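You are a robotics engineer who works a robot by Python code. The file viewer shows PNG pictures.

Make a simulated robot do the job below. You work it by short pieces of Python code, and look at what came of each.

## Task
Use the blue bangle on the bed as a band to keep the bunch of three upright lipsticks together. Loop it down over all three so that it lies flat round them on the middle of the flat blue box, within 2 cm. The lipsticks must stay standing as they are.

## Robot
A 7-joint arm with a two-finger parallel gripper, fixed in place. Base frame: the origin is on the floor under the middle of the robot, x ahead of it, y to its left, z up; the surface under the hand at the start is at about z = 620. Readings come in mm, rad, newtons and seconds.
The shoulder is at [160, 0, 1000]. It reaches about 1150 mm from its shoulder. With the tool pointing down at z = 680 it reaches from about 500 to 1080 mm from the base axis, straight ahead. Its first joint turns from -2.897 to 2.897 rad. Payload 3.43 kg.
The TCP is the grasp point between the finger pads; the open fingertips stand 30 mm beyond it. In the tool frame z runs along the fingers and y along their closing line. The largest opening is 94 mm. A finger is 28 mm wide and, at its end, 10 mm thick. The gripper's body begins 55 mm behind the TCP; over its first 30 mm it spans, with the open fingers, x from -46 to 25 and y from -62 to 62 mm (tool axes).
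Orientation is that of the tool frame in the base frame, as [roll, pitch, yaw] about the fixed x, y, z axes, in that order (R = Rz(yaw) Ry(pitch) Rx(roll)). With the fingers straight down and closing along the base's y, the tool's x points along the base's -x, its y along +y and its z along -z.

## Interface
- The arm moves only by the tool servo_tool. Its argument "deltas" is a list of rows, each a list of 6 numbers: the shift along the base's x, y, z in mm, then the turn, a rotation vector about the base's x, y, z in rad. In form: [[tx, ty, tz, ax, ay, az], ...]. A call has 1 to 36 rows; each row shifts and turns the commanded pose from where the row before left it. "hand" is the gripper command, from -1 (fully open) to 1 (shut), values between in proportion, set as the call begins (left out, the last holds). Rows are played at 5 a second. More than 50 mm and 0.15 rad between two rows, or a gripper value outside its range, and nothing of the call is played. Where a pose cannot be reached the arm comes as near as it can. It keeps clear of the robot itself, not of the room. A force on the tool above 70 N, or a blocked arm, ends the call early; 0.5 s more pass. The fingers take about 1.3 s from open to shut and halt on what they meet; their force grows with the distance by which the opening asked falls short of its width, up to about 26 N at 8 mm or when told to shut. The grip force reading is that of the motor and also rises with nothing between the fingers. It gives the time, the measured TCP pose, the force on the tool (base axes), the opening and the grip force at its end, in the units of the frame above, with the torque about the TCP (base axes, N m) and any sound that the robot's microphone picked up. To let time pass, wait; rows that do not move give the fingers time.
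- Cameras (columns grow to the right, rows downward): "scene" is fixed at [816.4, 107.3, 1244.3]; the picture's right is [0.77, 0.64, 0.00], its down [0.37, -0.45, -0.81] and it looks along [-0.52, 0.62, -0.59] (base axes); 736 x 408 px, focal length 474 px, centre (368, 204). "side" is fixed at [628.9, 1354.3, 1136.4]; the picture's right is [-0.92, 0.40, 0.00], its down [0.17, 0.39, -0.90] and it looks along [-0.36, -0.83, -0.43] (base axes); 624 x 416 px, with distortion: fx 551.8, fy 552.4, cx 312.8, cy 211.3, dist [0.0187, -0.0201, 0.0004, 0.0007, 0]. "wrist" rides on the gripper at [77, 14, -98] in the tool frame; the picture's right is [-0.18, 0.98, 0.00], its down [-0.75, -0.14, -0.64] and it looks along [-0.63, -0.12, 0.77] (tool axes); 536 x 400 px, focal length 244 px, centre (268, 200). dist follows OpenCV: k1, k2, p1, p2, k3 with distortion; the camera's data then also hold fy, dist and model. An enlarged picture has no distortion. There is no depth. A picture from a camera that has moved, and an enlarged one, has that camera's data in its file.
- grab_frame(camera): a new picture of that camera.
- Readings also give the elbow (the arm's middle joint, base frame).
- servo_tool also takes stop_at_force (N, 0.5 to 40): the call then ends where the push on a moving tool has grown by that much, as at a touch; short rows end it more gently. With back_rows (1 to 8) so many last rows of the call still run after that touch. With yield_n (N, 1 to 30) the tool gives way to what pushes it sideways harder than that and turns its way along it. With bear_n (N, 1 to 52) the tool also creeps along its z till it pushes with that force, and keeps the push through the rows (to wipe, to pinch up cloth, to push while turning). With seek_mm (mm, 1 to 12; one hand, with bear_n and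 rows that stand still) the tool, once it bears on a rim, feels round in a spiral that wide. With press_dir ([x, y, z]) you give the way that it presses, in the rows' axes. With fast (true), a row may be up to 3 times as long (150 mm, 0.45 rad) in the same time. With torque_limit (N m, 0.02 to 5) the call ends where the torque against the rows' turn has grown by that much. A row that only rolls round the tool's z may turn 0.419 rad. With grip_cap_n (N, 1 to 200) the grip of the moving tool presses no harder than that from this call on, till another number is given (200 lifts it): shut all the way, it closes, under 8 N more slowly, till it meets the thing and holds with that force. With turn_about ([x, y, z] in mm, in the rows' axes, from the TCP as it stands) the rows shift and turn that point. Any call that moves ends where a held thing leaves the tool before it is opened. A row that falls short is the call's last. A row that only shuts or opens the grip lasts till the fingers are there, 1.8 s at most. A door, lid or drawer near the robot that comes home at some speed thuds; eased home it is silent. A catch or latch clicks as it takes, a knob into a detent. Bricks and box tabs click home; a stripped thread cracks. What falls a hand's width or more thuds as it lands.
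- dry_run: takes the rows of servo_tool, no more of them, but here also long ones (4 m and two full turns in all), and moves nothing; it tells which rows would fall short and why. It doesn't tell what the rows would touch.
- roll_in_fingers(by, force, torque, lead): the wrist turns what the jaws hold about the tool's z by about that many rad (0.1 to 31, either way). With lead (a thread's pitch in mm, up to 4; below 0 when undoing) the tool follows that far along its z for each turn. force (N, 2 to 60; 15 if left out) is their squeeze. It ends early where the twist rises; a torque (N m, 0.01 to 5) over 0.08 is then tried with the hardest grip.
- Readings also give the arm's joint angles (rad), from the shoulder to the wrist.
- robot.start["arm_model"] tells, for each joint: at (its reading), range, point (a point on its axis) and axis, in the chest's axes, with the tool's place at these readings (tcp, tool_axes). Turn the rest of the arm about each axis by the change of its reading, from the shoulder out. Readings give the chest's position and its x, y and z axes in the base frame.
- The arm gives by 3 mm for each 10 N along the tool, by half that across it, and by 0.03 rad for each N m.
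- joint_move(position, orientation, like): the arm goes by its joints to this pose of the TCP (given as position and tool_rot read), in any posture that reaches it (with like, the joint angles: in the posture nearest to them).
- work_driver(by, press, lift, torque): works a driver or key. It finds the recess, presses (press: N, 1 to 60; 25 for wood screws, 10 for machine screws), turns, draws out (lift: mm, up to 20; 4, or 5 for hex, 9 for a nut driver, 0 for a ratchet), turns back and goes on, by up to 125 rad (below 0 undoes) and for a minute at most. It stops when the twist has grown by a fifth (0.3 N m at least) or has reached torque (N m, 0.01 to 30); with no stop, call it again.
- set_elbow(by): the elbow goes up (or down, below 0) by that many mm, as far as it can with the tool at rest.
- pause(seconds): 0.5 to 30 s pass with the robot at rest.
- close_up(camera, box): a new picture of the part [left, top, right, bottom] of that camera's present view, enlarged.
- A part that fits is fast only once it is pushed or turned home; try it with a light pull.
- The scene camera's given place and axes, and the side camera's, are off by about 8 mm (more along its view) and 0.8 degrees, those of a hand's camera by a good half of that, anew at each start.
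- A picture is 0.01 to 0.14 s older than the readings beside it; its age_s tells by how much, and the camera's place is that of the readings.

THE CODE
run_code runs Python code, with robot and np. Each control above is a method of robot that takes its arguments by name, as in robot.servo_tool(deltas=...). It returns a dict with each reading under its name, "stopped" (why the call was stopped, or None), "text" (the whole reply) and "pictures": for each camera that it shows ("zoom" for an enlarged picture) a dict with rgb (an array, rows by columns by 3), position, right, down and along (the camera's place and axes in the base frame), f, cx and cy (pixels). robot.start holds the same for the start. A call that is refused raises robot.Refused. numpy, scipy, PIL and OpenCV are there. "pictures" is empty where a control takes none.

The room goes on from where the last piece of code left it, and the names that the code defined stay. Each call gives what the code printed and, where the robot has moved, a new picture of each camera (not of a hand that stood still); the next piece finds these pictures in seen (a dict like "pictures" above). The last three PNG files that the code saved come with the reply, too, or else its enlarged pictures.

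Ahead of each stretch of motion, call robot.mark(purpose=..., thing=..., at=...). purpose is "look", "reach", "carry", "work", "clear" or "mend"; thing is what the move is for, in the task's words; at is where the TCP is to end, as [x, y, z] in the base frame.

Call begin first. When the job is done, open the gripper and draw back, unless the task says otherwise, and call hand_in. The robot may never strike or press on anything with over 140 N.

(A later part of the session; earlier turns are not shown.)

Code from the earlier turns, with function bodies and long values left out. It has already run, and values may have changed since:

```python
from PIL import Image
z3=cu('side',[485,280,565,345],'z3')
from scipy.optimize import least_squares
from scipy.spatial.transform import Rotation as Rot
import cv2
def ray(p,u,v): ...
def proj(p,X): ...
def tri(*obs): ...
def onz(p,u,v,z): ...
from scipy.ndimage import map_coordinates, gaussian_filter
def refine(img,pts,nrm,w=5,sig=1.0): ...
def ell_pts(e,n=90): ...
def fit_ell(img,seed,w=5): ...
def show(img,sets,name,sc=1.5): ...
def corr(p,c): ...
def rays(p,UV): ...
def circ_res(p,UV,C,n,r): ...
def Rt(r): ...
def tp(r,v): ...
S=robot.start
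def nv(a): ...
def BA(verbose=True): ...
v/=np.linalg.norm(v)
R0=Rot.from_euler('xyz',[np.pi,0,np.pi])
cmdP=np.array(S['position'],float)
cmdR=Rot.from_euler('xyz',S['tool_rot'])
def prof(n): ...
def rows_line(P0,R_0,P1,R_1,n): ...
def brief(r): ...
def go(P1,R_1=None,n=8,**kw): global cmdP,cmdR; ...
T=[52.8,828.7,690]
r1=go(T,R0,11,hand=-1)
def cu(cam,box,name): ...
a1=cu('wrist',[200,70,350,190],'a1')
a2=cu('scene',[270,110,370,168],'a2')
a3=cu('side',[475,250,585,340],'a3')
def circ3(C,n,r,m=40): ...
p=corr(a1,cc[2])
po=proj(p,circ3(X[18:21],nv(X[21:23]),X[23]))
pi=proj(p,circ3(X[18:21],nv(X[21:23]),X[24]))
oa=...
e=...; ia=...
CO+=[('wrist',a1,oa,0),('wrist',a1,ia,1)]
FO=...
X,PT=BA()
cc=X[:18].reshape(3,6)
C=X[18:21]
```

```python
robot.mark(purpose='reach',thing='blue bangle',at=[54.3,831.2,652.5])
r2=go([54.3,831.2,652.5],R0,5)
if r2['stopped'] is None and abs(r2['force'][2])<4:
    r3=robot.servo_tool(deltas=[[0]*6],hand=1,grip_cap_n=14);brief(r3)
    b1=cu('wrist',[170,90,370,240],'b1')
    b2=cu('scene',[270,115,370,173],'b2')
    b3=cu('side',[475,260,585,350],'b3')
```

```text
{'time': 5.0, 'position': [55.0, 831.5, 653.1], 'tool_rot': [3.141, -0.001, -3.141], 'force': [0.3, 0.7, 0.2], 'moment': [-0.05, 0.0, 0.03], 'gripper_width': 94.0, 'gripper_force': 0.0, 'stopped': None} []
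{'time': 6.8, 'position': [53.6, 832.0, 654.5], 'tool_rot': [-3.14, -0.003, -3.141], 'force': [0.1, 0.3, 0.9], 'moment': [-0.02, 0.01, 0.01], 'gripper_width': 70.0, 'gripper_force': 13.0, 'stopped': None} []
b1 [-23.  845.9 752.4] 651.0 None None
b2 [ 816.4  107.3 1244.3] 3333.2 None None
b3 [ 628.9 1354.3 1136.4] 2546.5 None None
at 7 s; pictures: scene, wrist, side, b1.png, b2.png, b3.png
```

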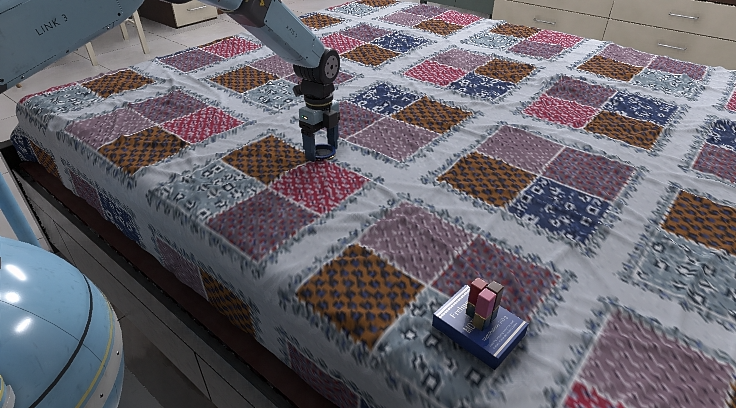

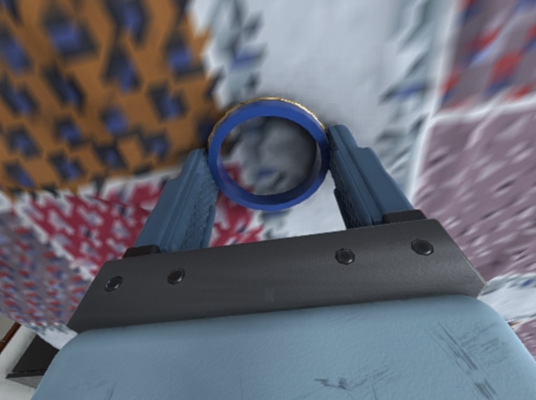

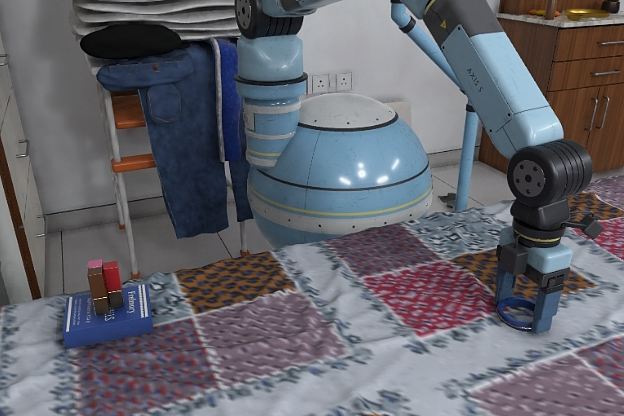

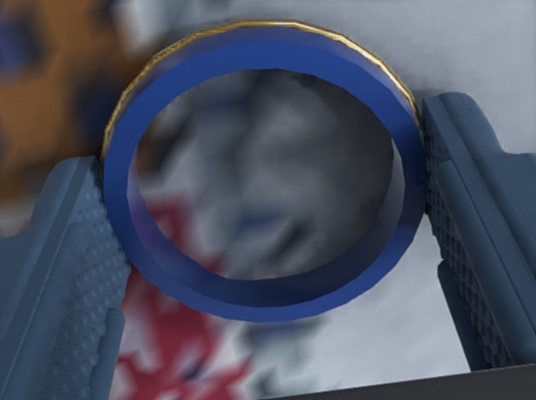

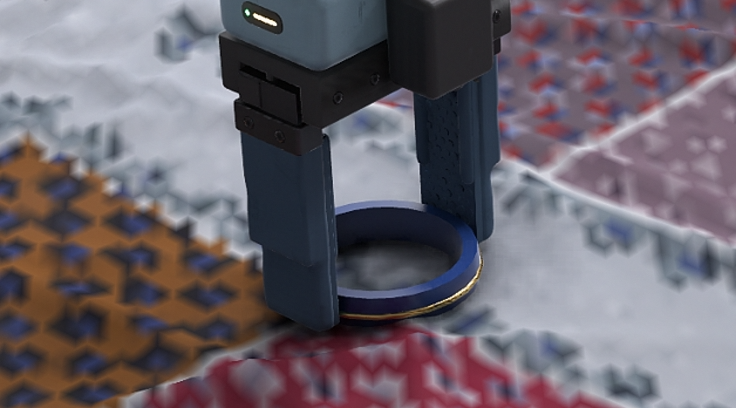

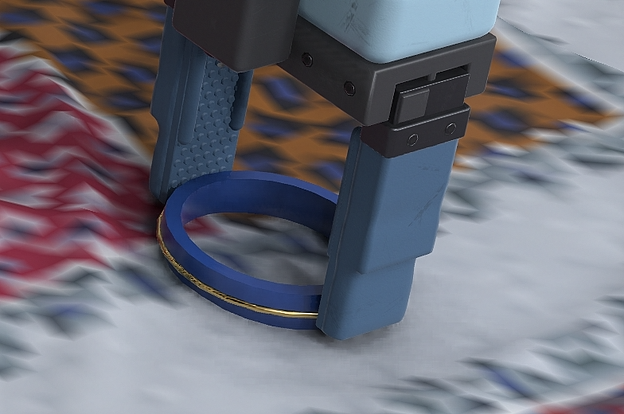

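```python
def ring_fit(pic,C0,n0=(0,0),name=None,w=8):
    p=corr(pic,cc[2])
    i_,e=fit_ell(pic['rgb'],proj(p,circ3(np.array(C0),nv(n0),X[24])),w)
    o_,e=fit_ell(pic['rgb'],proj(p,circ3(np.array(C0),nv(n0),X[23])),w)
    f=lambda x:np.concatenate([circ_res(p,i_,x[:3],nv(x[3:]),X[24]),circ_res(p,o_,x[:3],nv(x[3:]),X[23])])
    s=least_squares(f,[*C0,*n0],loss='soft_l1',x_scale='jac')
    print('ring',s.x,'rms',f(s.x).std())
    if name: show(pic['rgb'],[o_,i_],name)
    return s.x,o_,i_
rg1,_,_=ring_fit(b1,[54.7,831.5,633.6])
N=24
def ss(t): t=np.clip(t,0,1);return t*t*(3-2*t)
k=np.arange(N+1)
P0=cmdP.copy();P1=np.array([633.3,595.5,778.])
sh=ss((k-2)/(N-2))
P=P0[None]+sh[:,None]*(P1-P0)[None]
P[:,2]=P0[2]+(795-P0[2])*ss(k/10)+(P1[2]-795)*ss((k-16)/8)
YAW=np.radians(-50)
rows=np.concatenate([np.diff(P,axis=0),np.zeros((N,2)),np.diff(sh)[:,None]*YAW],1)
print(np.linalg.norm(rows[:,:3],axis=1).max())
d=robot.dry_run(deltas=rows.tolist());print(d['text'])
if 'every row is in reach' in d['text']:
    robot.mark(purpose='carry',thing='blue bangle',at=P1.tolist())
    r4=robot.servo_tool(deltas=rows.tolist());brief(r4);print(r4['text'])
    cmdP=P1;cmdR=Rot.from_rotvec([0,0,YAW])*cmdR
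    c1=cu('wrist',[170,70,370,220],'c1')
    c2=cu('scene',[420,225,560,345],'c2')
    c3=cu('side',[35,205,165,330],'c3')
```

```text
ring [ 53.959 830.689 633.505   0.003   0.001] rms 0.40873186812454215
42.50551625052805
every row is in reach
{'time': 8.8, 'position': [130.1, 801.0, 763.8], 'tool_rot': [3.141, 0.005, 3.024], 'force': [0.5, 0.5, -0.7], 'moment': [-0.03, -0.03, -0.01], 'gripper_width': 45.1, 'gripper_force': 0.1, 'stopped': 'stopped in row 8: the held thing left the tool; the commanded pose is now the measured one'} []
time: 8.8
position: [130.1, 801.0, 763.8]
tool_rot: [3.141, 0.005, 3.024]
force: [0.5, 0.5, -0.7]
moment: [-0.03, -0.03, -0.01]
gripper_width: 45.1
gripper_force: 0.1
joint angles: [-1.611, 1.0, -0.003, 1.302, -0.002, 0.84, 1.728]
elbow: [143.5, 445.9, 1232.9]
joints allow a turn about the tool's z of: [1.745, -5.411]
chest position: [160.1, 0.4, 998.2]
chest axes: [[1.0, -0.0001, -0.0002], [0.0001, 1.0, -0.0001], [0.0002, 0.0001, 1.0]]
stopped in row 8: the held thing left the tool; the commanded pose is now the measured one
c1 [ 56.8 822.8 860.9] 651.0 None None
c2 [ 816.4  107.3 1244.3] 1611.0 None None
c3 [ 628.9 1354.3 1136.4] 1832.2 None None
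at 9 s; pictures: scene, wrist, side, c1.png, c2.png, c3.png
```

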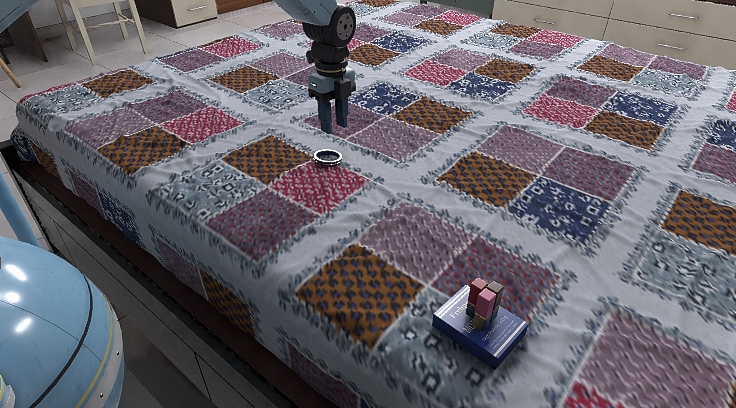

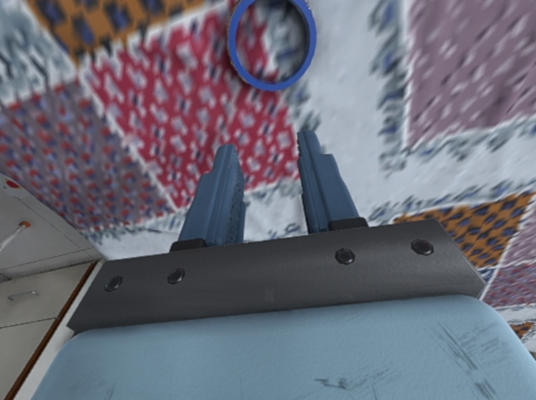

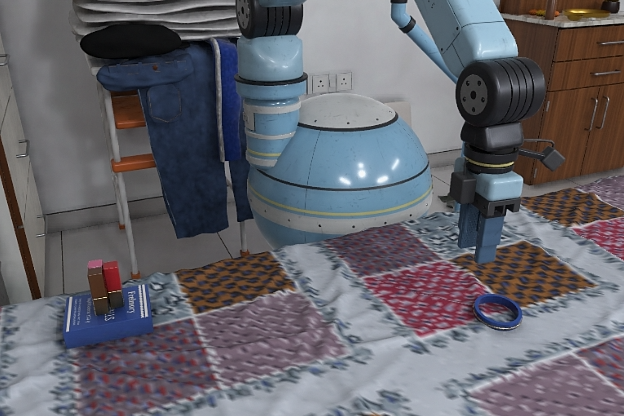

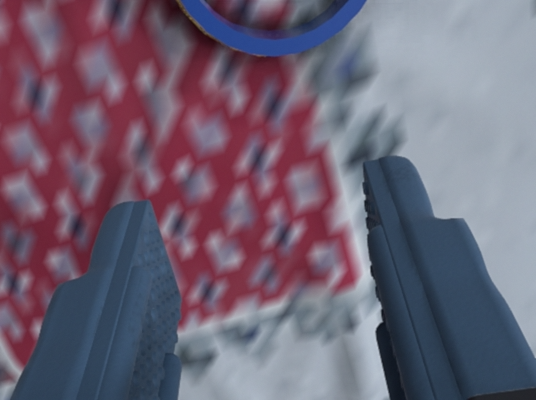

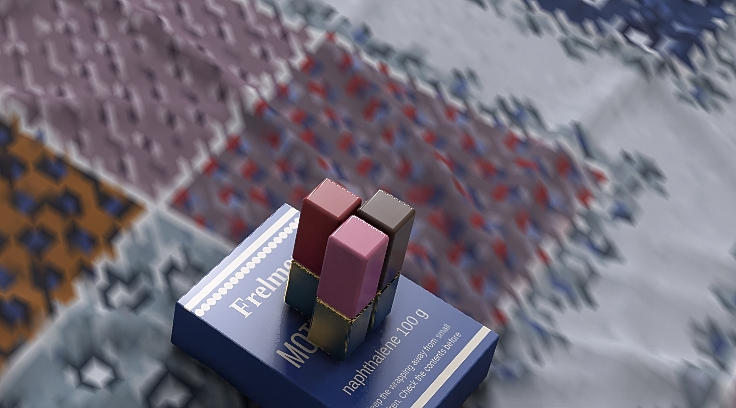

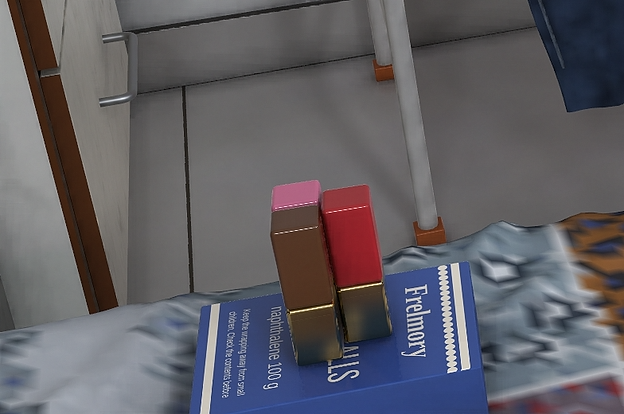

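```python
d1=cu('wrist',[205,0,345,105],'d1')
d2=cu('scene',[295,138,360,175],'d2')
d3=cu('side',[458,280,540,345],'d3')
```

```text
d1 [ 57.  823.1 861.8] 929.9 None None
d2 [ 816.4  107.3 1244.3] 5225.0 None None
d3 [ 628.9 1354.3 1136.4] 3524.2 None None
at 10 s; pictures: d1.png, d2.png, d3.png
```

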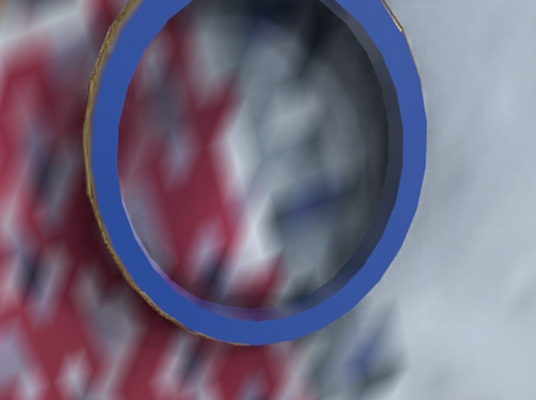

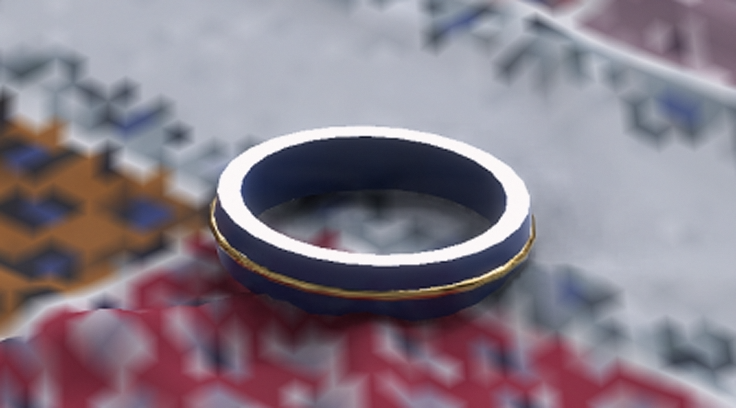

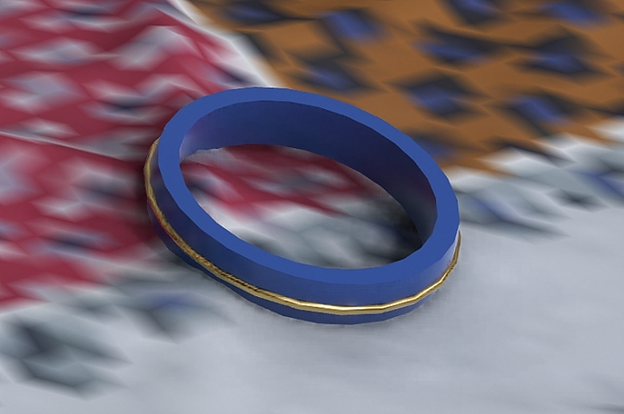

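```python
od3,e=fit_ell(d3['rgb'],[(158,153),(170,117),(205,94),(255,87),(310,94),(370,116),(420,152),(452,195),(458,225),(440,260),(400,278),(350,283),(290,275),(230,248),(180,205)]);print(e)
id3,e=fit_ell(d3['rgb'],[(180,158),(190,126),(220,107),(260,100),(310,108),(360,126),(405,157),(433,195),(436,220),(420,248),(385,264),(345,268),(290,260),(240,238),(197,200)]);print(e)
od2,e=fit_ell(d2['rgb'],[(217,192),(240,157),(300,133),(370,126),(450,137),(510,166),(530,202),(510,233),(450,258),(380,265),(300,255),(240,227)]);print(e)
id2,e=fit_ell(d2['rgb'],[(242,192),(262,163),(310,143),(370,137),(440,146),(490,170),(506,200),(490,225),(440,247),(380,254),(310,245),(260,220)]);print(e)
od1,e=fit_ell(d1['rgb'],[(142,2),(103,70),(90,150),(100,225),(135,285),(190,330),(260,345),(330,325),(385,277),(420,205),(426,125),(410,50),(384,4)]);print(e)
id1,e=fit_ell(d1['rgb'],[(190,3),(150,40),(125,95),(118,160),(130,230),(165,283),(210,312),(260,321),(320,305),(370,255),(398,195),(402,125),(385,60),(345,10)]);print(e)
obs=[(corr(d3,cc[1]),od3,id3),(corr(d2,cc[0]),od2,id2),(corr(d1,cc[2]),od1,id1)]
def multi(obs,x0):
    f=lambda x:np.concatenate([np.concatenate([circ_res(p,o_,x[:3],nv(x[3:]),X[23]),circ_res(p,i_,x[:3],nv(x[3:]),X[24])]) for p,o_,i_ in obs])
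    s=least_squares(f,x0,x_scale='jac');print(s.x,f(s.x).std());return s.x
for o in obs: multi([o],[90,820,636,0,0])
rg=multi(obs,[90,820,636,0,0])
show(d1['rgb'],[od1,id1],'a');show(d2['rgb'],[od2,id2],'b');show(d3['rgb'],[od3,id3],'c')
```

```text
((308.1044616699219, 185.30853271484375), (180.8706817626953, 311.65032958984375), 108.10267639160156)
((307.70953369140625, 184.33779907226562), (154.55784606933594, 266.6545715332031), 108.14237976074219)
((373.2789306640625, 195.525146484375), (138.8351287841797, 312.1033630371094), 92.86835479736328)
((373.3257141113281, 195.0118865966797), (117.81831359863281, 265.9329833984375), 92.95782470703125)
((258.8100891113281, 142.81564331054688), (334.88055419921875, 403.7449035644531), 4.160115718841553)
((259.5684509277344, 149.25721740722656), (285.92108154296875, 342.861328125), 4.162155628204346)
[ 90.257 818.418 638.163   0.004   0.114] 0.2840634473206781
[ 90.406 816.511 638.26    0.002   0.115] 0.39300099124006116
[ 89.437 818.052 637.171   0.013   0.116] 0.38832950180278186
[ 89.391 817.815 637.341   0.004   0.114] 0.782111411310106
at 10 s; pictures: a.png, b.png, c.png
```

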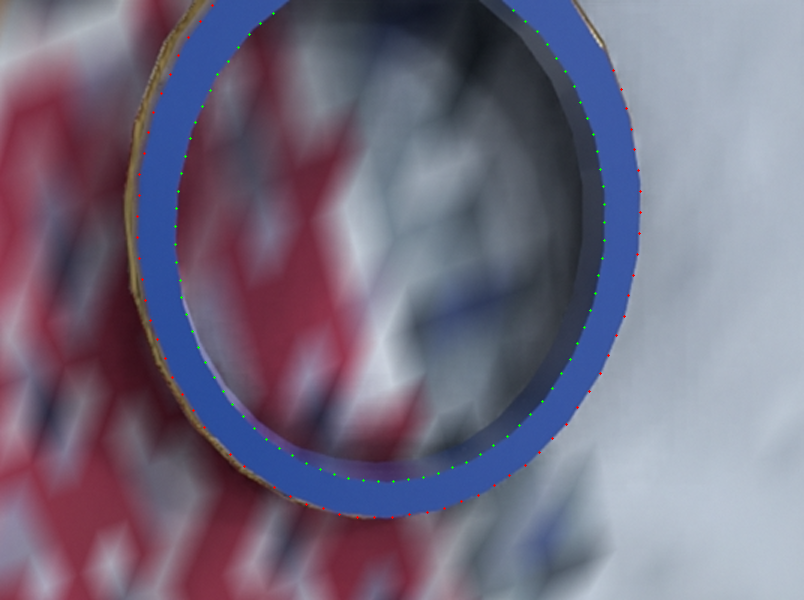

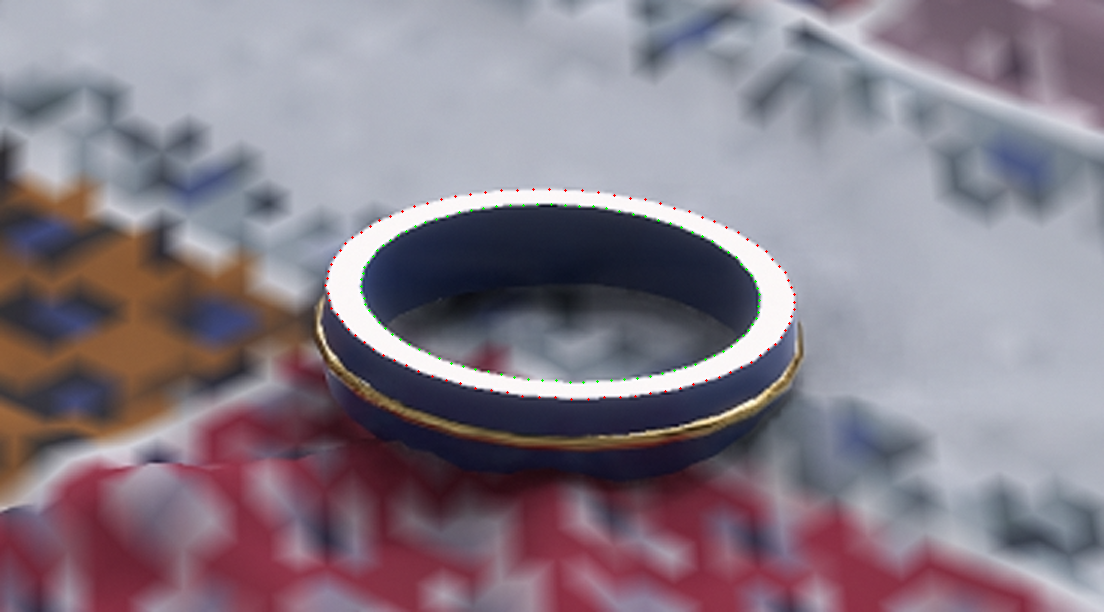

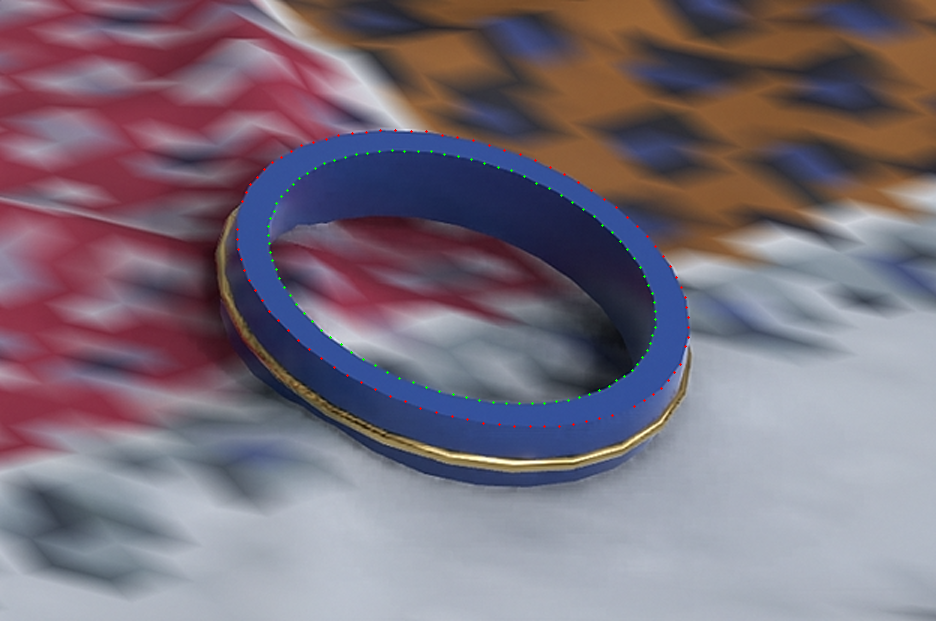

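```python
e1=robot.close_up(camera='wrist',box=[150,0,400,187])['pictures']['zoom']
e2=robot.close_up(camera='scene',box=[270,126,386,190])['pictures']['zoom']
e3=robot.close_up(camera='side',box=[418,260,578,366])['pictures']['zoom']
from scipy.ndimage import uniform_filter
xs=np.arange(10,171,1.);ys=np.arange(738,899,1.);zs=np.arange(608,642,.5)
GX,GY=np.meshgrid(xs,ys)
def warp(p,z):
    uv=proj(p,np.stack([GX.ravel(),GY.ravel(),np.full(GX.size,z) if np.isscalar(z) else z.ravel()],1)).astype(np.float32)
    return cv2.remap(cv2.GaussianBlur(p['rgb'],(0,0),1.2),uv[:,0].reshape(GX.shape),uv[:,1].reshape(GX.shape),cv2.INTER_LINEAR).astype(float)
ps=[corr(e1,cc[2]),corr(e2,cc[0]),corr(e3,cc[1])]
def ncc(a,b,s=4):
    g=lambda v:gaussian_filter(v,(s,s,0))
    ma,mb=g(a),g(b)
    return (g(a*b)-ma*mb).sum(2)/np.sqrt(((g(a*a)-ma**2).sum(2)+5)*((g(b*b)-mb**2).sum(2)+5))
V=[]
for z in zs:
    w=[warp(p,z) for p in ps]
    c=np.stack([ncc(w[0],w[1]),ncc(w[0],w[2]),ncc(w[1],w[2])])
    V.append(.5*c.mean(0)+.5*c.max(0))
V=np.array(V);H=zs[V.argmax(0)];Q=V.max(0)
print('     ',' '.join('%5d'%x for x in xs[::10]))
for j in range(len(ys)-1,-1,-8):
    print('%5d'%ys[j],' '.join('%5.1f'%(H[j,i]-600) if Q[j,i]>.7 else '    .' for i in range(0,len(xs),10)))
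im=np.concatenate([warp(p,624.)[::-1] for p in ps],1).astype(np.uint8)
Image.fromarray(cv2.resize(im,None,fx=2.5,fy=2.5)).save('a.png')
Image.fromarray(e2['rgb']).save('b.png');Image.fromarray(e3['rgb']).save('c.png')
```

```text
10    20    30    40    50    60    70    80    90   100   110   120   130   140   150   160   170
  898     .     .     .     .     .     .     .     .  21.5  21.0  20.5     .  20.0  19.5  20.0     .  26.5
  890     .     .     .     .     .     .     .     .     .  21.0  20.5     .  19.5  19.5  20.0     .     .
  882     .     .     .     .     .     .     .     .     .  21.5  21.5     .     .     .     .  20.0     .
  874     .     .     .     .     .     .     .     .     .     .  21.0     .  20.0  20.0     .  20.0  20.0
  866     .     .     .     .     .     .     .     .     .     .  21.0  21.0  20.5  20.0     .  20.5  20.0
  858     .     .     .     .     .     .     .     .  23.0     .  14.5  21.0  21.0  21.0  21.5  20.5  20.0
  850     .     .     .     .     .     .     .     .     .     .  10.5  24.0  23.0  23.0  22.0  21.0  20.5
  842     .     .     .     .     .     .     .  34.0     .     .     .  24.0  24.0  23.5  22.5  21.0  21.0
  834     .     .     .     .     .     .     .  22.5  22.5     .     .     .  25.0  24.0  23.5  22.0  21.5
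  826     .     .     .     .     .     .  22.0  22.5  22.5     .     .     .  25.5  24.0  24.0  24.0  24.0
  818     .     .     .     .     .     .  22.5  23.5  24.0     .     .     .  24.0  23.5  23.5  24.0  24.5
  810     .     .     .     .     .     .     .     .  24.0     .     .     .  24.0  23.5  23.5  23.5  23.5
  802     .     .     .     .     .     .     .     .     .     .     .     .  24.0  24.0  24.0  23.5  23.5
  794     .     .     .     .     .     .     .     .     .     .     .     .  24.5  24.5  24.0  24.0  24.0
  786     .     .     .     .     .     .     .     .     .     .     .  28.0     .  24.5  24.5  24.5  24.5
  778     .     .     .     .     .     .     .     .     .     .  26.5  27.5  28.5  25.5  25.0  24.5  24.5
  770     .     .     .     .  23.5  23.0     .     .     .  25.0  24.5     .  29.0  29.0  25.5  24.5  24.5
  762     .     .     .     .  24.0  24.5     .  29.0  26.5  24.5  24.5  25.0     .  29.0  27.0  25.5  24.5
  754     .     .     .     .  25.5  26.0     .  29.5  26.0  25.5  25.0  25.0  25.5     .  30.0     .  24.5
  746     .     .     .     .  26.0  27.0     .  29.5  26.5  26.0  26.0  25.5  25.5  26.0     .  30.0  26.0
  738     .     .     .  25.0  26.0  27.5  30.5  28.0  25.5  25.5  25.5  25.5  25.5  26.0     .  30.0  28.5
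at 10 s; pictures: a.png, b.png, c.png
```

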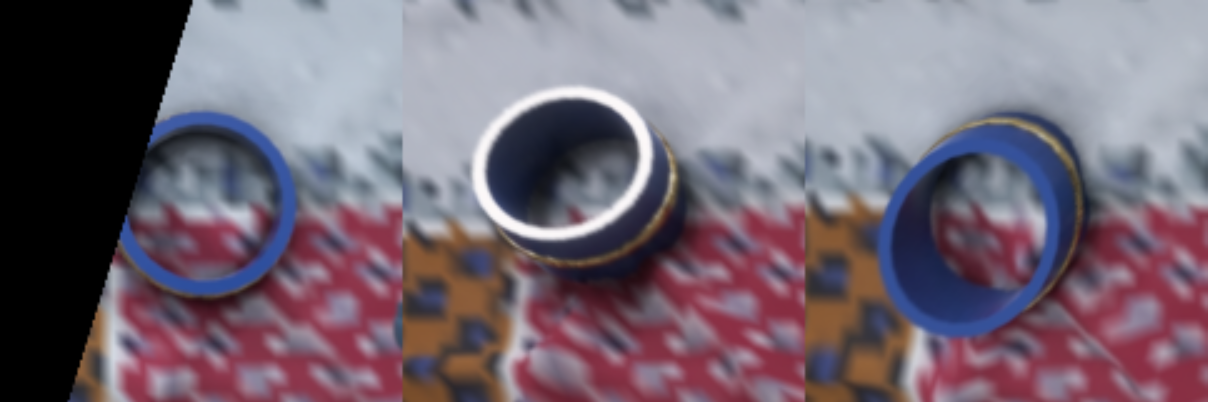

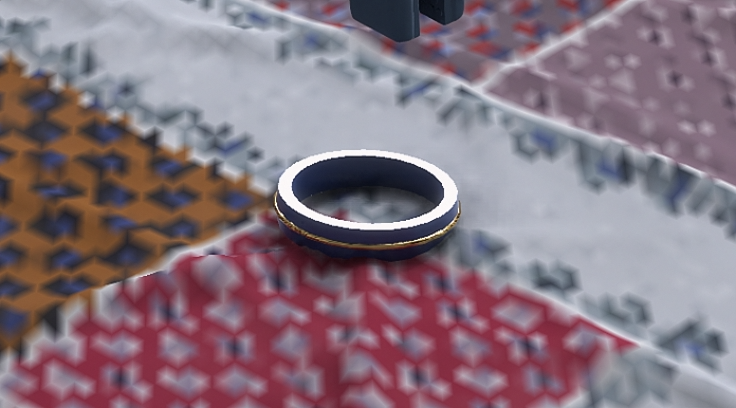

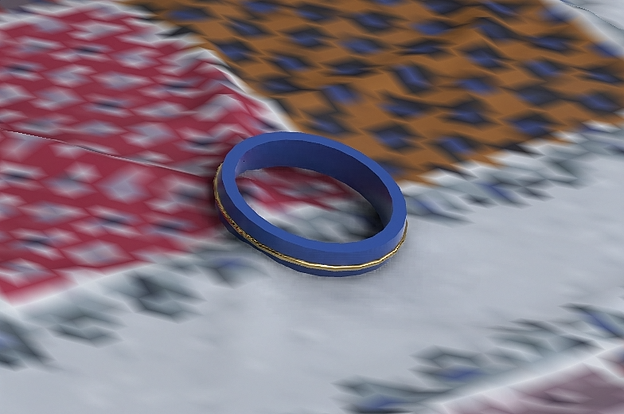

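```python
cmdP=np.array([130.2,801.0,763.8]);cmdR=Rot.from_euler('xyz',r4['tool_rot'])
n=nv(rg[3:])
ax=np.cross([0,0,1],n);Rtilt=Rot.from_rotvec(ax/np.linalg.norm(ax)*np.arccos(n[2]))
YAW=np.radians(80)
Rlev=Rot.from_rotvec([0,0,YAW])*R0
Rg=Rtilt*Rlev
G=rg[:3]+16*n;pre=G+30*n
d=robot.dry_run(deltas=rows_line(cmdP,cmdR,pre,Rg,16));print(d['text'],G,pre)
if 'every row is in reach' in d['text']:
    robot.mark(purpose='mend',thing='blue bangle',at=G.round(1).tolist())
    r5=go(pre,Rg,16,hand=-1);print(r5['text'],Rg.as_euler('xyz'))
    f1=cu('wrist',[195,70,355,190],'f1')
    f2=cu('scene',[275,118,375,176],'f2')
    f3=cu('side',[440,255,560,340],'f3')
    rg2,of1,if1=ring_fit(f1,rg[:3],rg[3:])
```

```text
every row is in reach [ 89.46  819.624 653.239] [ 89.591 823.016 683.046]
{'time': 14.1, 'position': [90.9, 821.1, 683.0], 'tool_rot': [-3.128, -0.108, -1.75], 'force': [-0.1, 0.1, -0.4], 'moment': [-0.01, -0.02, 0.0], 'gripper_width': 93.6, 'gripper_force': 0.1, 'stopped': None} []
time: 14.1
position: [90.9, 821.1, 683.0]
tool_rot: [-3.128, -0.108, -1.75]
force: [-0.1, 0.1, -0.4]
moment: [-0.01, -0.02, 0.0]
gripper_width: 93.6
gripper_force: 0.1
joint angles: [-1.496, 1.227, 0.326, 1.066, -0.353, 1.009, 0.445]
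elbow: [183.3, 482.6, 1128.7]
joints allow a turn about the tool's z of: [3.142, -3.665]
chest position: [160.2, 0.5, 998.2]
chest axes: [[1.0, 0.0, -0.0003], [0.0, 1.0, -0.0002], [0.0003, 0.0002, 1.0]] [-3.126 -0.112 -1.746]
f1 [ 63.  760.2 787. ] 813.7 None None
f2 [ 816.4  107.3 1244.3] 3333.2 None None
f3 [ 628.9 1354.3 1136.4] 2692.9 None None
ring [ 89.143 819.19  635.887   0.014   0.111] rms 3.2104710548788606
at 14 s; pictures: scene, wrist, side, f1.png, f2.png, f3.png
```

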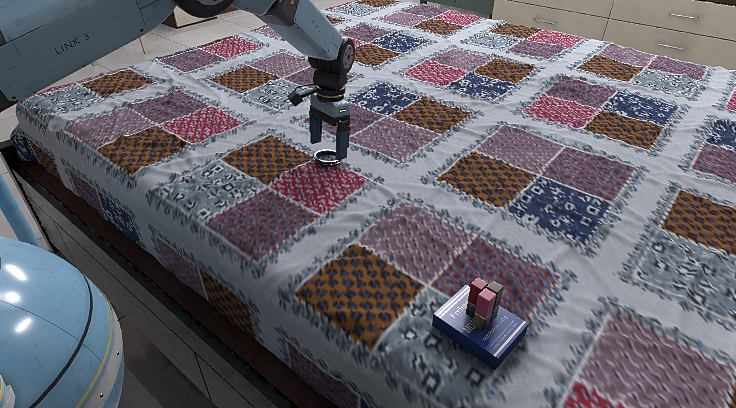

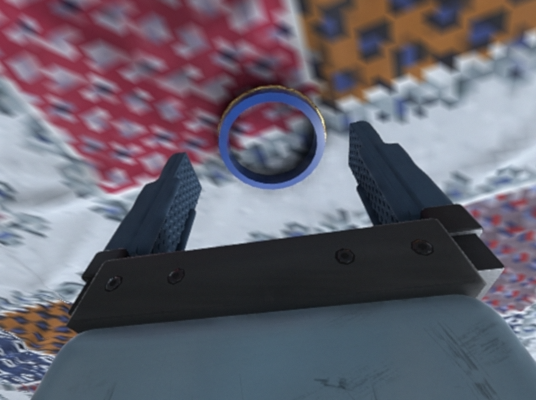

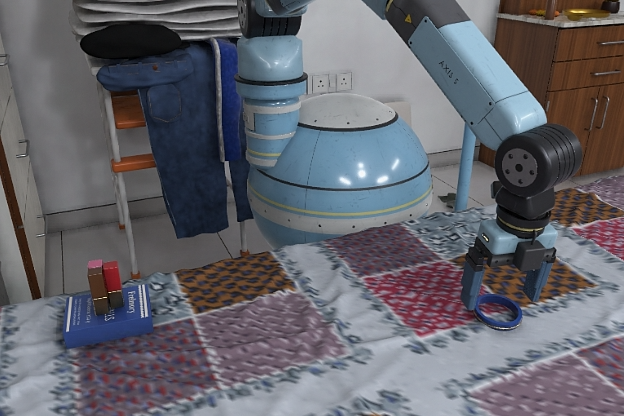

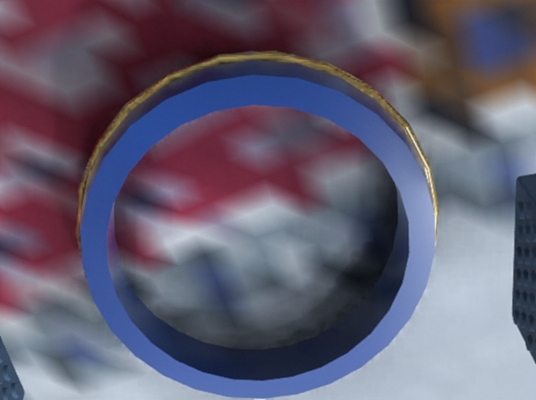

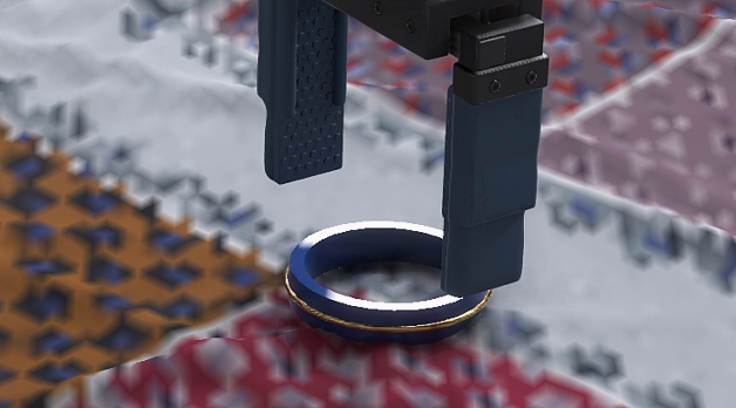

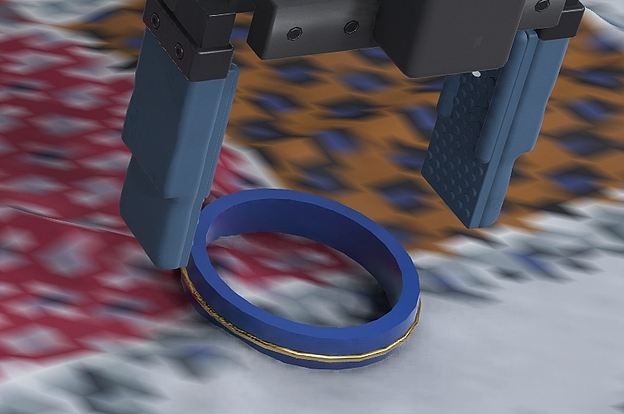

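```python
Rs=Rt(S);w0=S['pictures']['wrist']
camT={'position':Rs.T@(w0['position']-np.array(S['position'])),'right':Rs.T@w0['right'],'down':Rs.T@w0['down'],'along':Rs.T@w0['along']}
print(camT)
def intool(p): q=dict(p);q.update(camT);return q
of1,e=fit_ell(f1['rgb'],[(81,240),(95,175),(150,108),(255,75),(350,98),(410,158),(435,235),(418,305),(360,368),(260,398),(165,378),(100,315)]);print(e)
if1,e=fit_ell(f1['rgb'],[(108,245),(122,185),(168,130),(255,105),(335,122),(388,170),(409,238),(395,300),(345,355),(260,380),(178,362),(125,308)]);print(e)
multi([(corr(f1,cc[2]),of1,if1)],rg)
rt=multi([(corr(intool(f1),cc[2]),of1,if1)],[0,0,46,0,0])
print(f1['position']-Rt(r5)@camT['position'])
print(cmdP+Rg.apply(rt[:3]))
ring_fit(intool(b1),[0,-1,21]);
```

```text
{'position': array([ 77.288,  14.603, -97.014]), 'right': array([-0.185,  0.983, -0.001]), 'down': array([-0.753, -0.143, -0.642]), 'along': array([-0.631, -0.118,  0.766])}
((257.6481628417969, 236.4475555419922), (322.4664611816406, 355.2960205078125), 84.6340103149414)
((257.6164855957031, 242.58053588867188), (274.5089111328125, 302.44952392578125), 84.56230926513672)
[ 89.062 819.393 635.676   0.005   0.115] 0.40892379290904995
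[-1.719  1.675 46.75   0.004 -0.   ] 0.4089037833405805
[ 90.502 822.702 682.426]
[ 88.036 819.701 636.378]
ring [ 0.077 -0.334 21.507  0.003  0.003] rms 0.4561813716535998
at 14 s; pictures: none, as the robot has not moved
```

```python
tgt=cmdP+Rg.apply([rt[0],rt[1],rt[2]-14.0])
robot.mark(purpose='mend',thing='blue bangle',at=tgt.round(1).tolist())
lat=Rg.apply([rt[0],rt[1],0]);dz=Rg.apply([0,0,1])
st=np.array([4.5,4.8,4.8,4.8,4.3,3.2,2.2,1.6,1.3,1.25]);st*= (rt[2]-14)/st.sum()
rows=[list(dz*s+(lat/4 if i<4 else 0))+[0,0,0] for i,s in enumerate(st)]
r6=robot.servo_tool(deltas=rows,stop_at_force=4);brief(r6);print(tgt)
g1=cu('wrist',[170,90,370,240],'g1')
g2=cu('scene',[275,118,375,176],'g2')
g3=cu('side',[440,255,560,340],'g3')
```

```text
{'time': 16.7, 'position': [89.6, 820.8, 653.1], 'tool_rot': [-3.126, -0.108, -1.75], 'force': [0.3, 0.5, 1.5], 'moment': [-0.02, -0.02, 0.04], 'gripper_width': 93.6, 'gripper_force': 0.0, 'stopped': "stopped in row 10: the force on the tool changed by as much as was asked; the commanded pose now lies on the row's line, as far along as the tool got"} []
[ 88.097 821.284 650.288]
g1 [ 61.2 758.8 758.3] 651.0 None None
g2 [ 816.4  107.3 1244.3] 3333.2 None None
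g3 [ 628.9 1354.3 1136.4] 2692.9 None None
at 17 s; pictures: scene, wrist, side, g1.png, g2.png, g3.png
```

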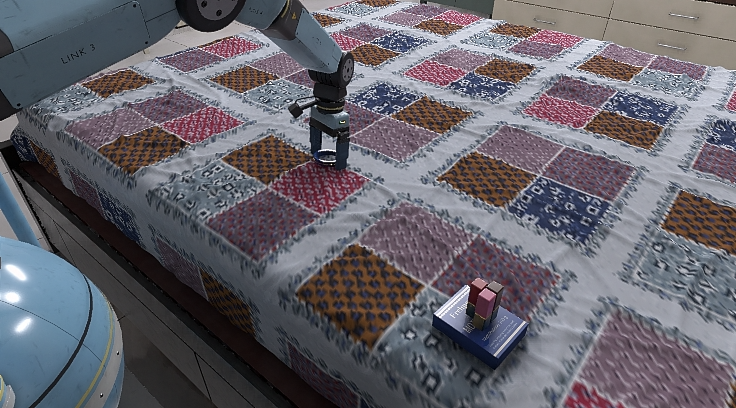

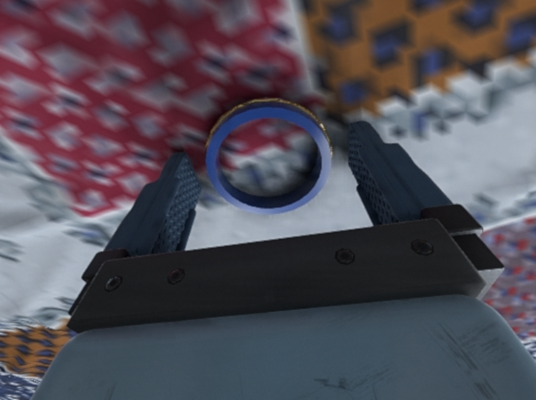

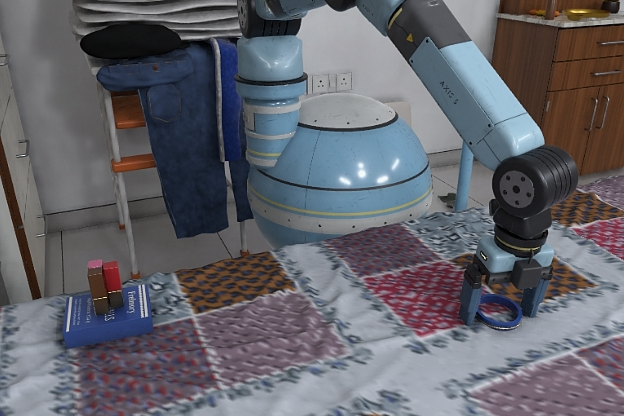

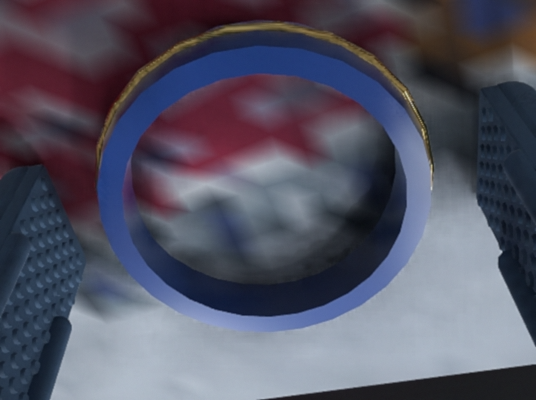

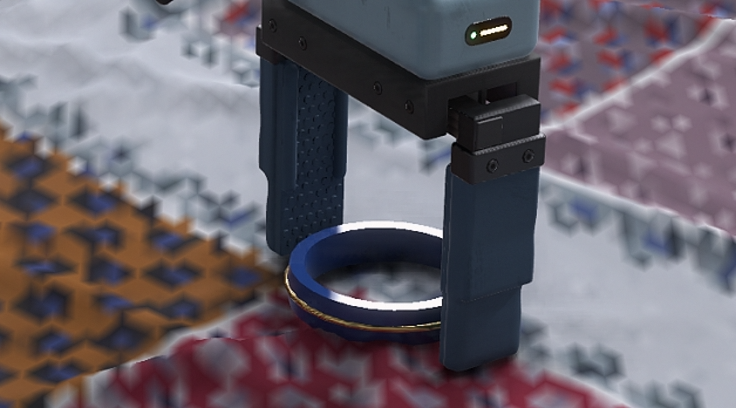

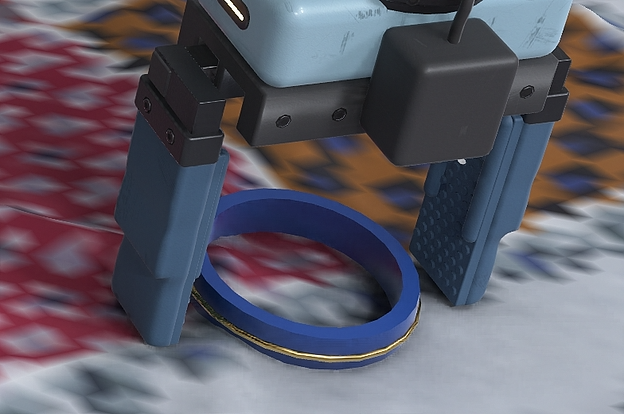

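```python
rt,_,_=ring_fit(intool(g1),[0,0,17.7])
r7=robot.servo_tool(deltas=[[0]*6],hand=1,grip_cap_n=25);brief(r7)
h1=cu('wrist',[170,90,370,240],'h1')
h3=cu('side',[440,255,560,340],'h3')
rt,_,_=ring_fit(intool(h1),rt[:3],rt[3:])
```

```text
ring [ 0.645 -0.503 17.553  0.004  0.001] rms 0.3866963533450919
{'time': 17.8, 'position': [89.5, 820.9, 653.1], 'tool_rot': [-3.129, -0.113, -1.751], 'force': [-0.7, 0.4, 0.2], 'moment': [0.01, -0.03, -0.03], 'gripper_width': 68.6, 'gripper_force': 26.0, 'stopped': None} []
h1 [ 61.9 759.5 758.1] 651.0 None None
h3 [ 628.9 1354.3 1136.4] 2692.9 None None
ring [ 1.325 -0.33  17.502 -0.001  0.001] rms 0.3641064372862334
at 18 s; pictures: scene, wrist, side, h1.png, h3.png
```

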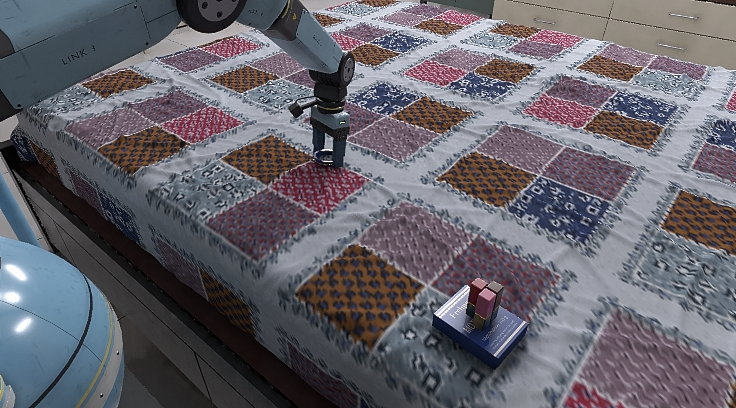

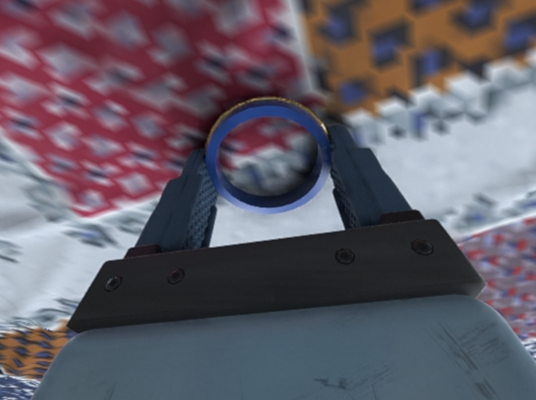

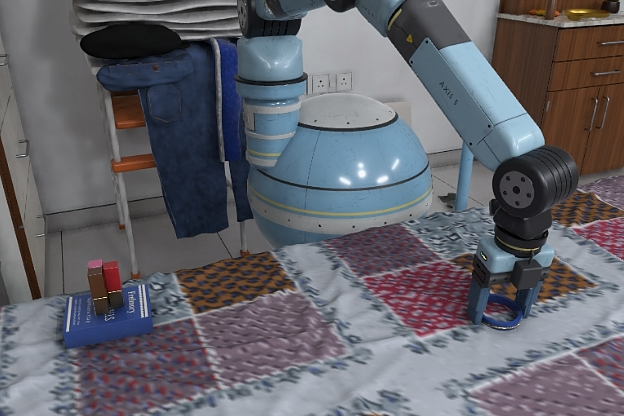

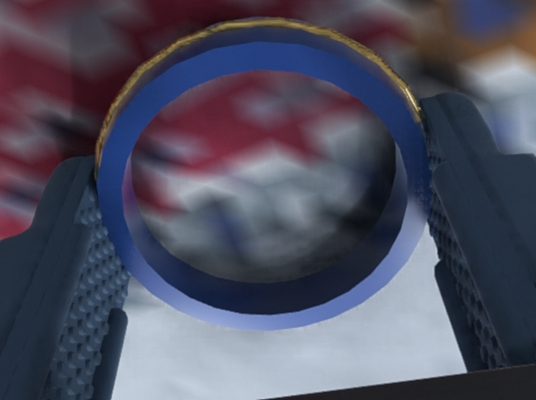

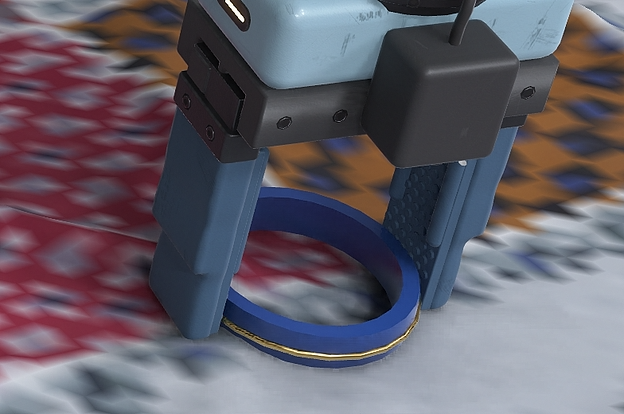

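```python
cmdP=np.array([88.3,821.5,653.1])
robot.mark(purpose='carry',thing='blue bangle',at=[633.3,595.5,778.])
r8=go([92,819,695],Rlev,7)
i1=cu('wrist',[170,90,370,240],'i1')
i2=cu('side',[440,230,560,315],'i2')
rt2,_,_=ring_fit(intool(i1),rt[:3],rt[3:])
```

```text
{'time': 19.5, 'position': [92.5, 819.5, 696.1], 'tool_rot': [3.14, -0.004, -1.748], 'force': [-0.1, -0.2, -0.4], 'moment': [-0.01, 0.04, -0.01], 'gripper_width': 68.6, 'gripper_force': 26.3, 'stopped': None} []
i1 [ 63.8 745.3 791.8] 651.0 None None
i2 [ 628.9 1354.3 1136.4] 2692.9 None None
ring [ 1.341 -0.32  17.476 -0.001 -0.   ] rms 0.3698119413361371
at 19 s; pictures: scene, wrist, side, i1.png, i2.png
```

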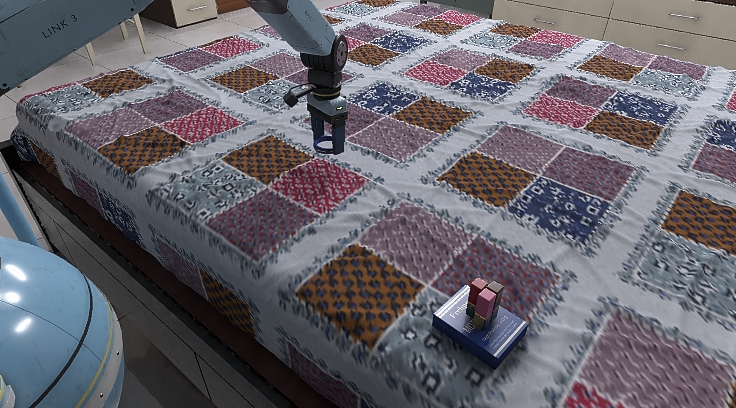

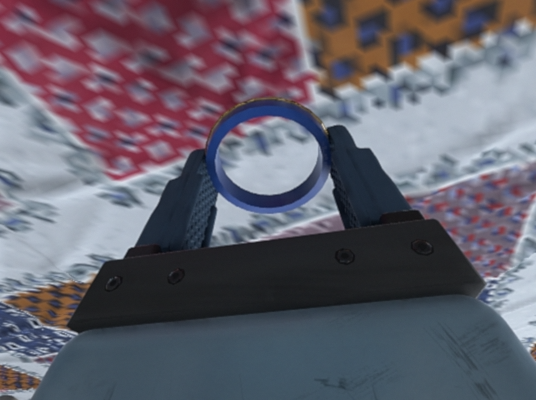

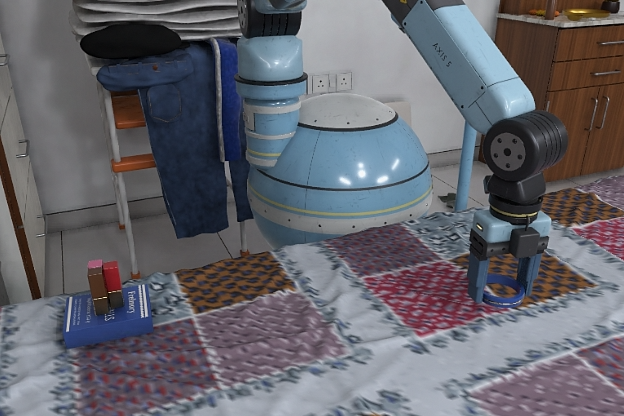

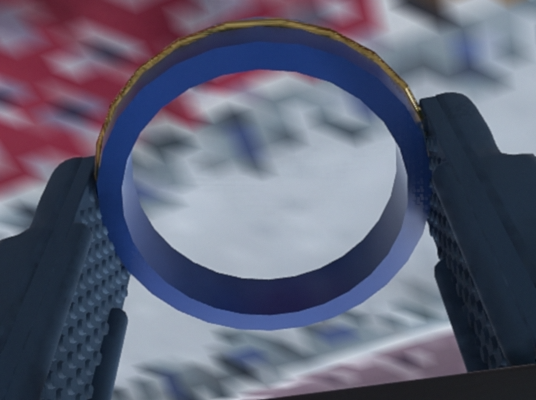

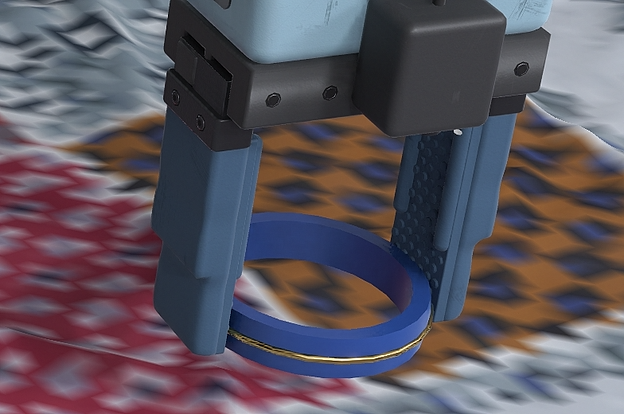

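```python
N=26;k=np.arange(N+1)
P0=cmdP.copy();P1=np.array([633.0,596.5,771.])
sh=ss(k/N)
P=P0[None]+sh[:,None]*(P1-P0)[None]
P[:,2]=P0[2]+(782-P0[2])*ss(k/16)+(P1[2]-782)*ss((k-18)/8)
rows=np.concatenate([np.diff(P,axis=0),np.zeros((N,3))],1)
d=robot.dry_run(deltas=rows.tolist());print(d['text'])
if 'every row is in reach' in d['text']:
    robot.mark(purpose='carry',thing='blue bangle',at=P1.tolist())
    r9=robot.servo_tool(deltas=rows.tolist());print(r9['text'])
    cmdP=P1
    c1=cu('wrist',[170,70,370,220],'c1')
    c2=cu('scene',[430,225,560,335],'c2')
    c3=cu('side',[35,205,165,325],'c3')
```

```text
every row is in reach
time: 24.9
position: [634.3, 595.5, 770.3]
tool_rot: [3.139, -0.006, -1.748]
force: [-0.6, 0.0, 0.1]
moment: [0.02, -0.03, 0.0]
gripper_width: 68.6
gripper_force: 25.6
joint angles: [-0.679, 0.958, 0.358, 1.447, -0.407, 0.815, -0.215]
elbow: [484.2, 280.7, 1256.7]
joints allow a turn about the tool's z of: [4.189, -3.142]
chest position: [160.5, 0.4, 998.1]
chest axes: [[1.0, 0.0, -0.0006], [0.0, 1.0, -0.0001], [0.0006, 0.0001, 1.0]]
c1 [605.3 523.3 867.4] 651.0 None None
c2 [ 816.4  107.3 1244.3] 1757.5 None None
c3 [ 628.9 1354.3 1136.4] 1908.1 None None
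at 25 s; pictures: scene, wrist, side, c1.png, c2.png, c3.png
```

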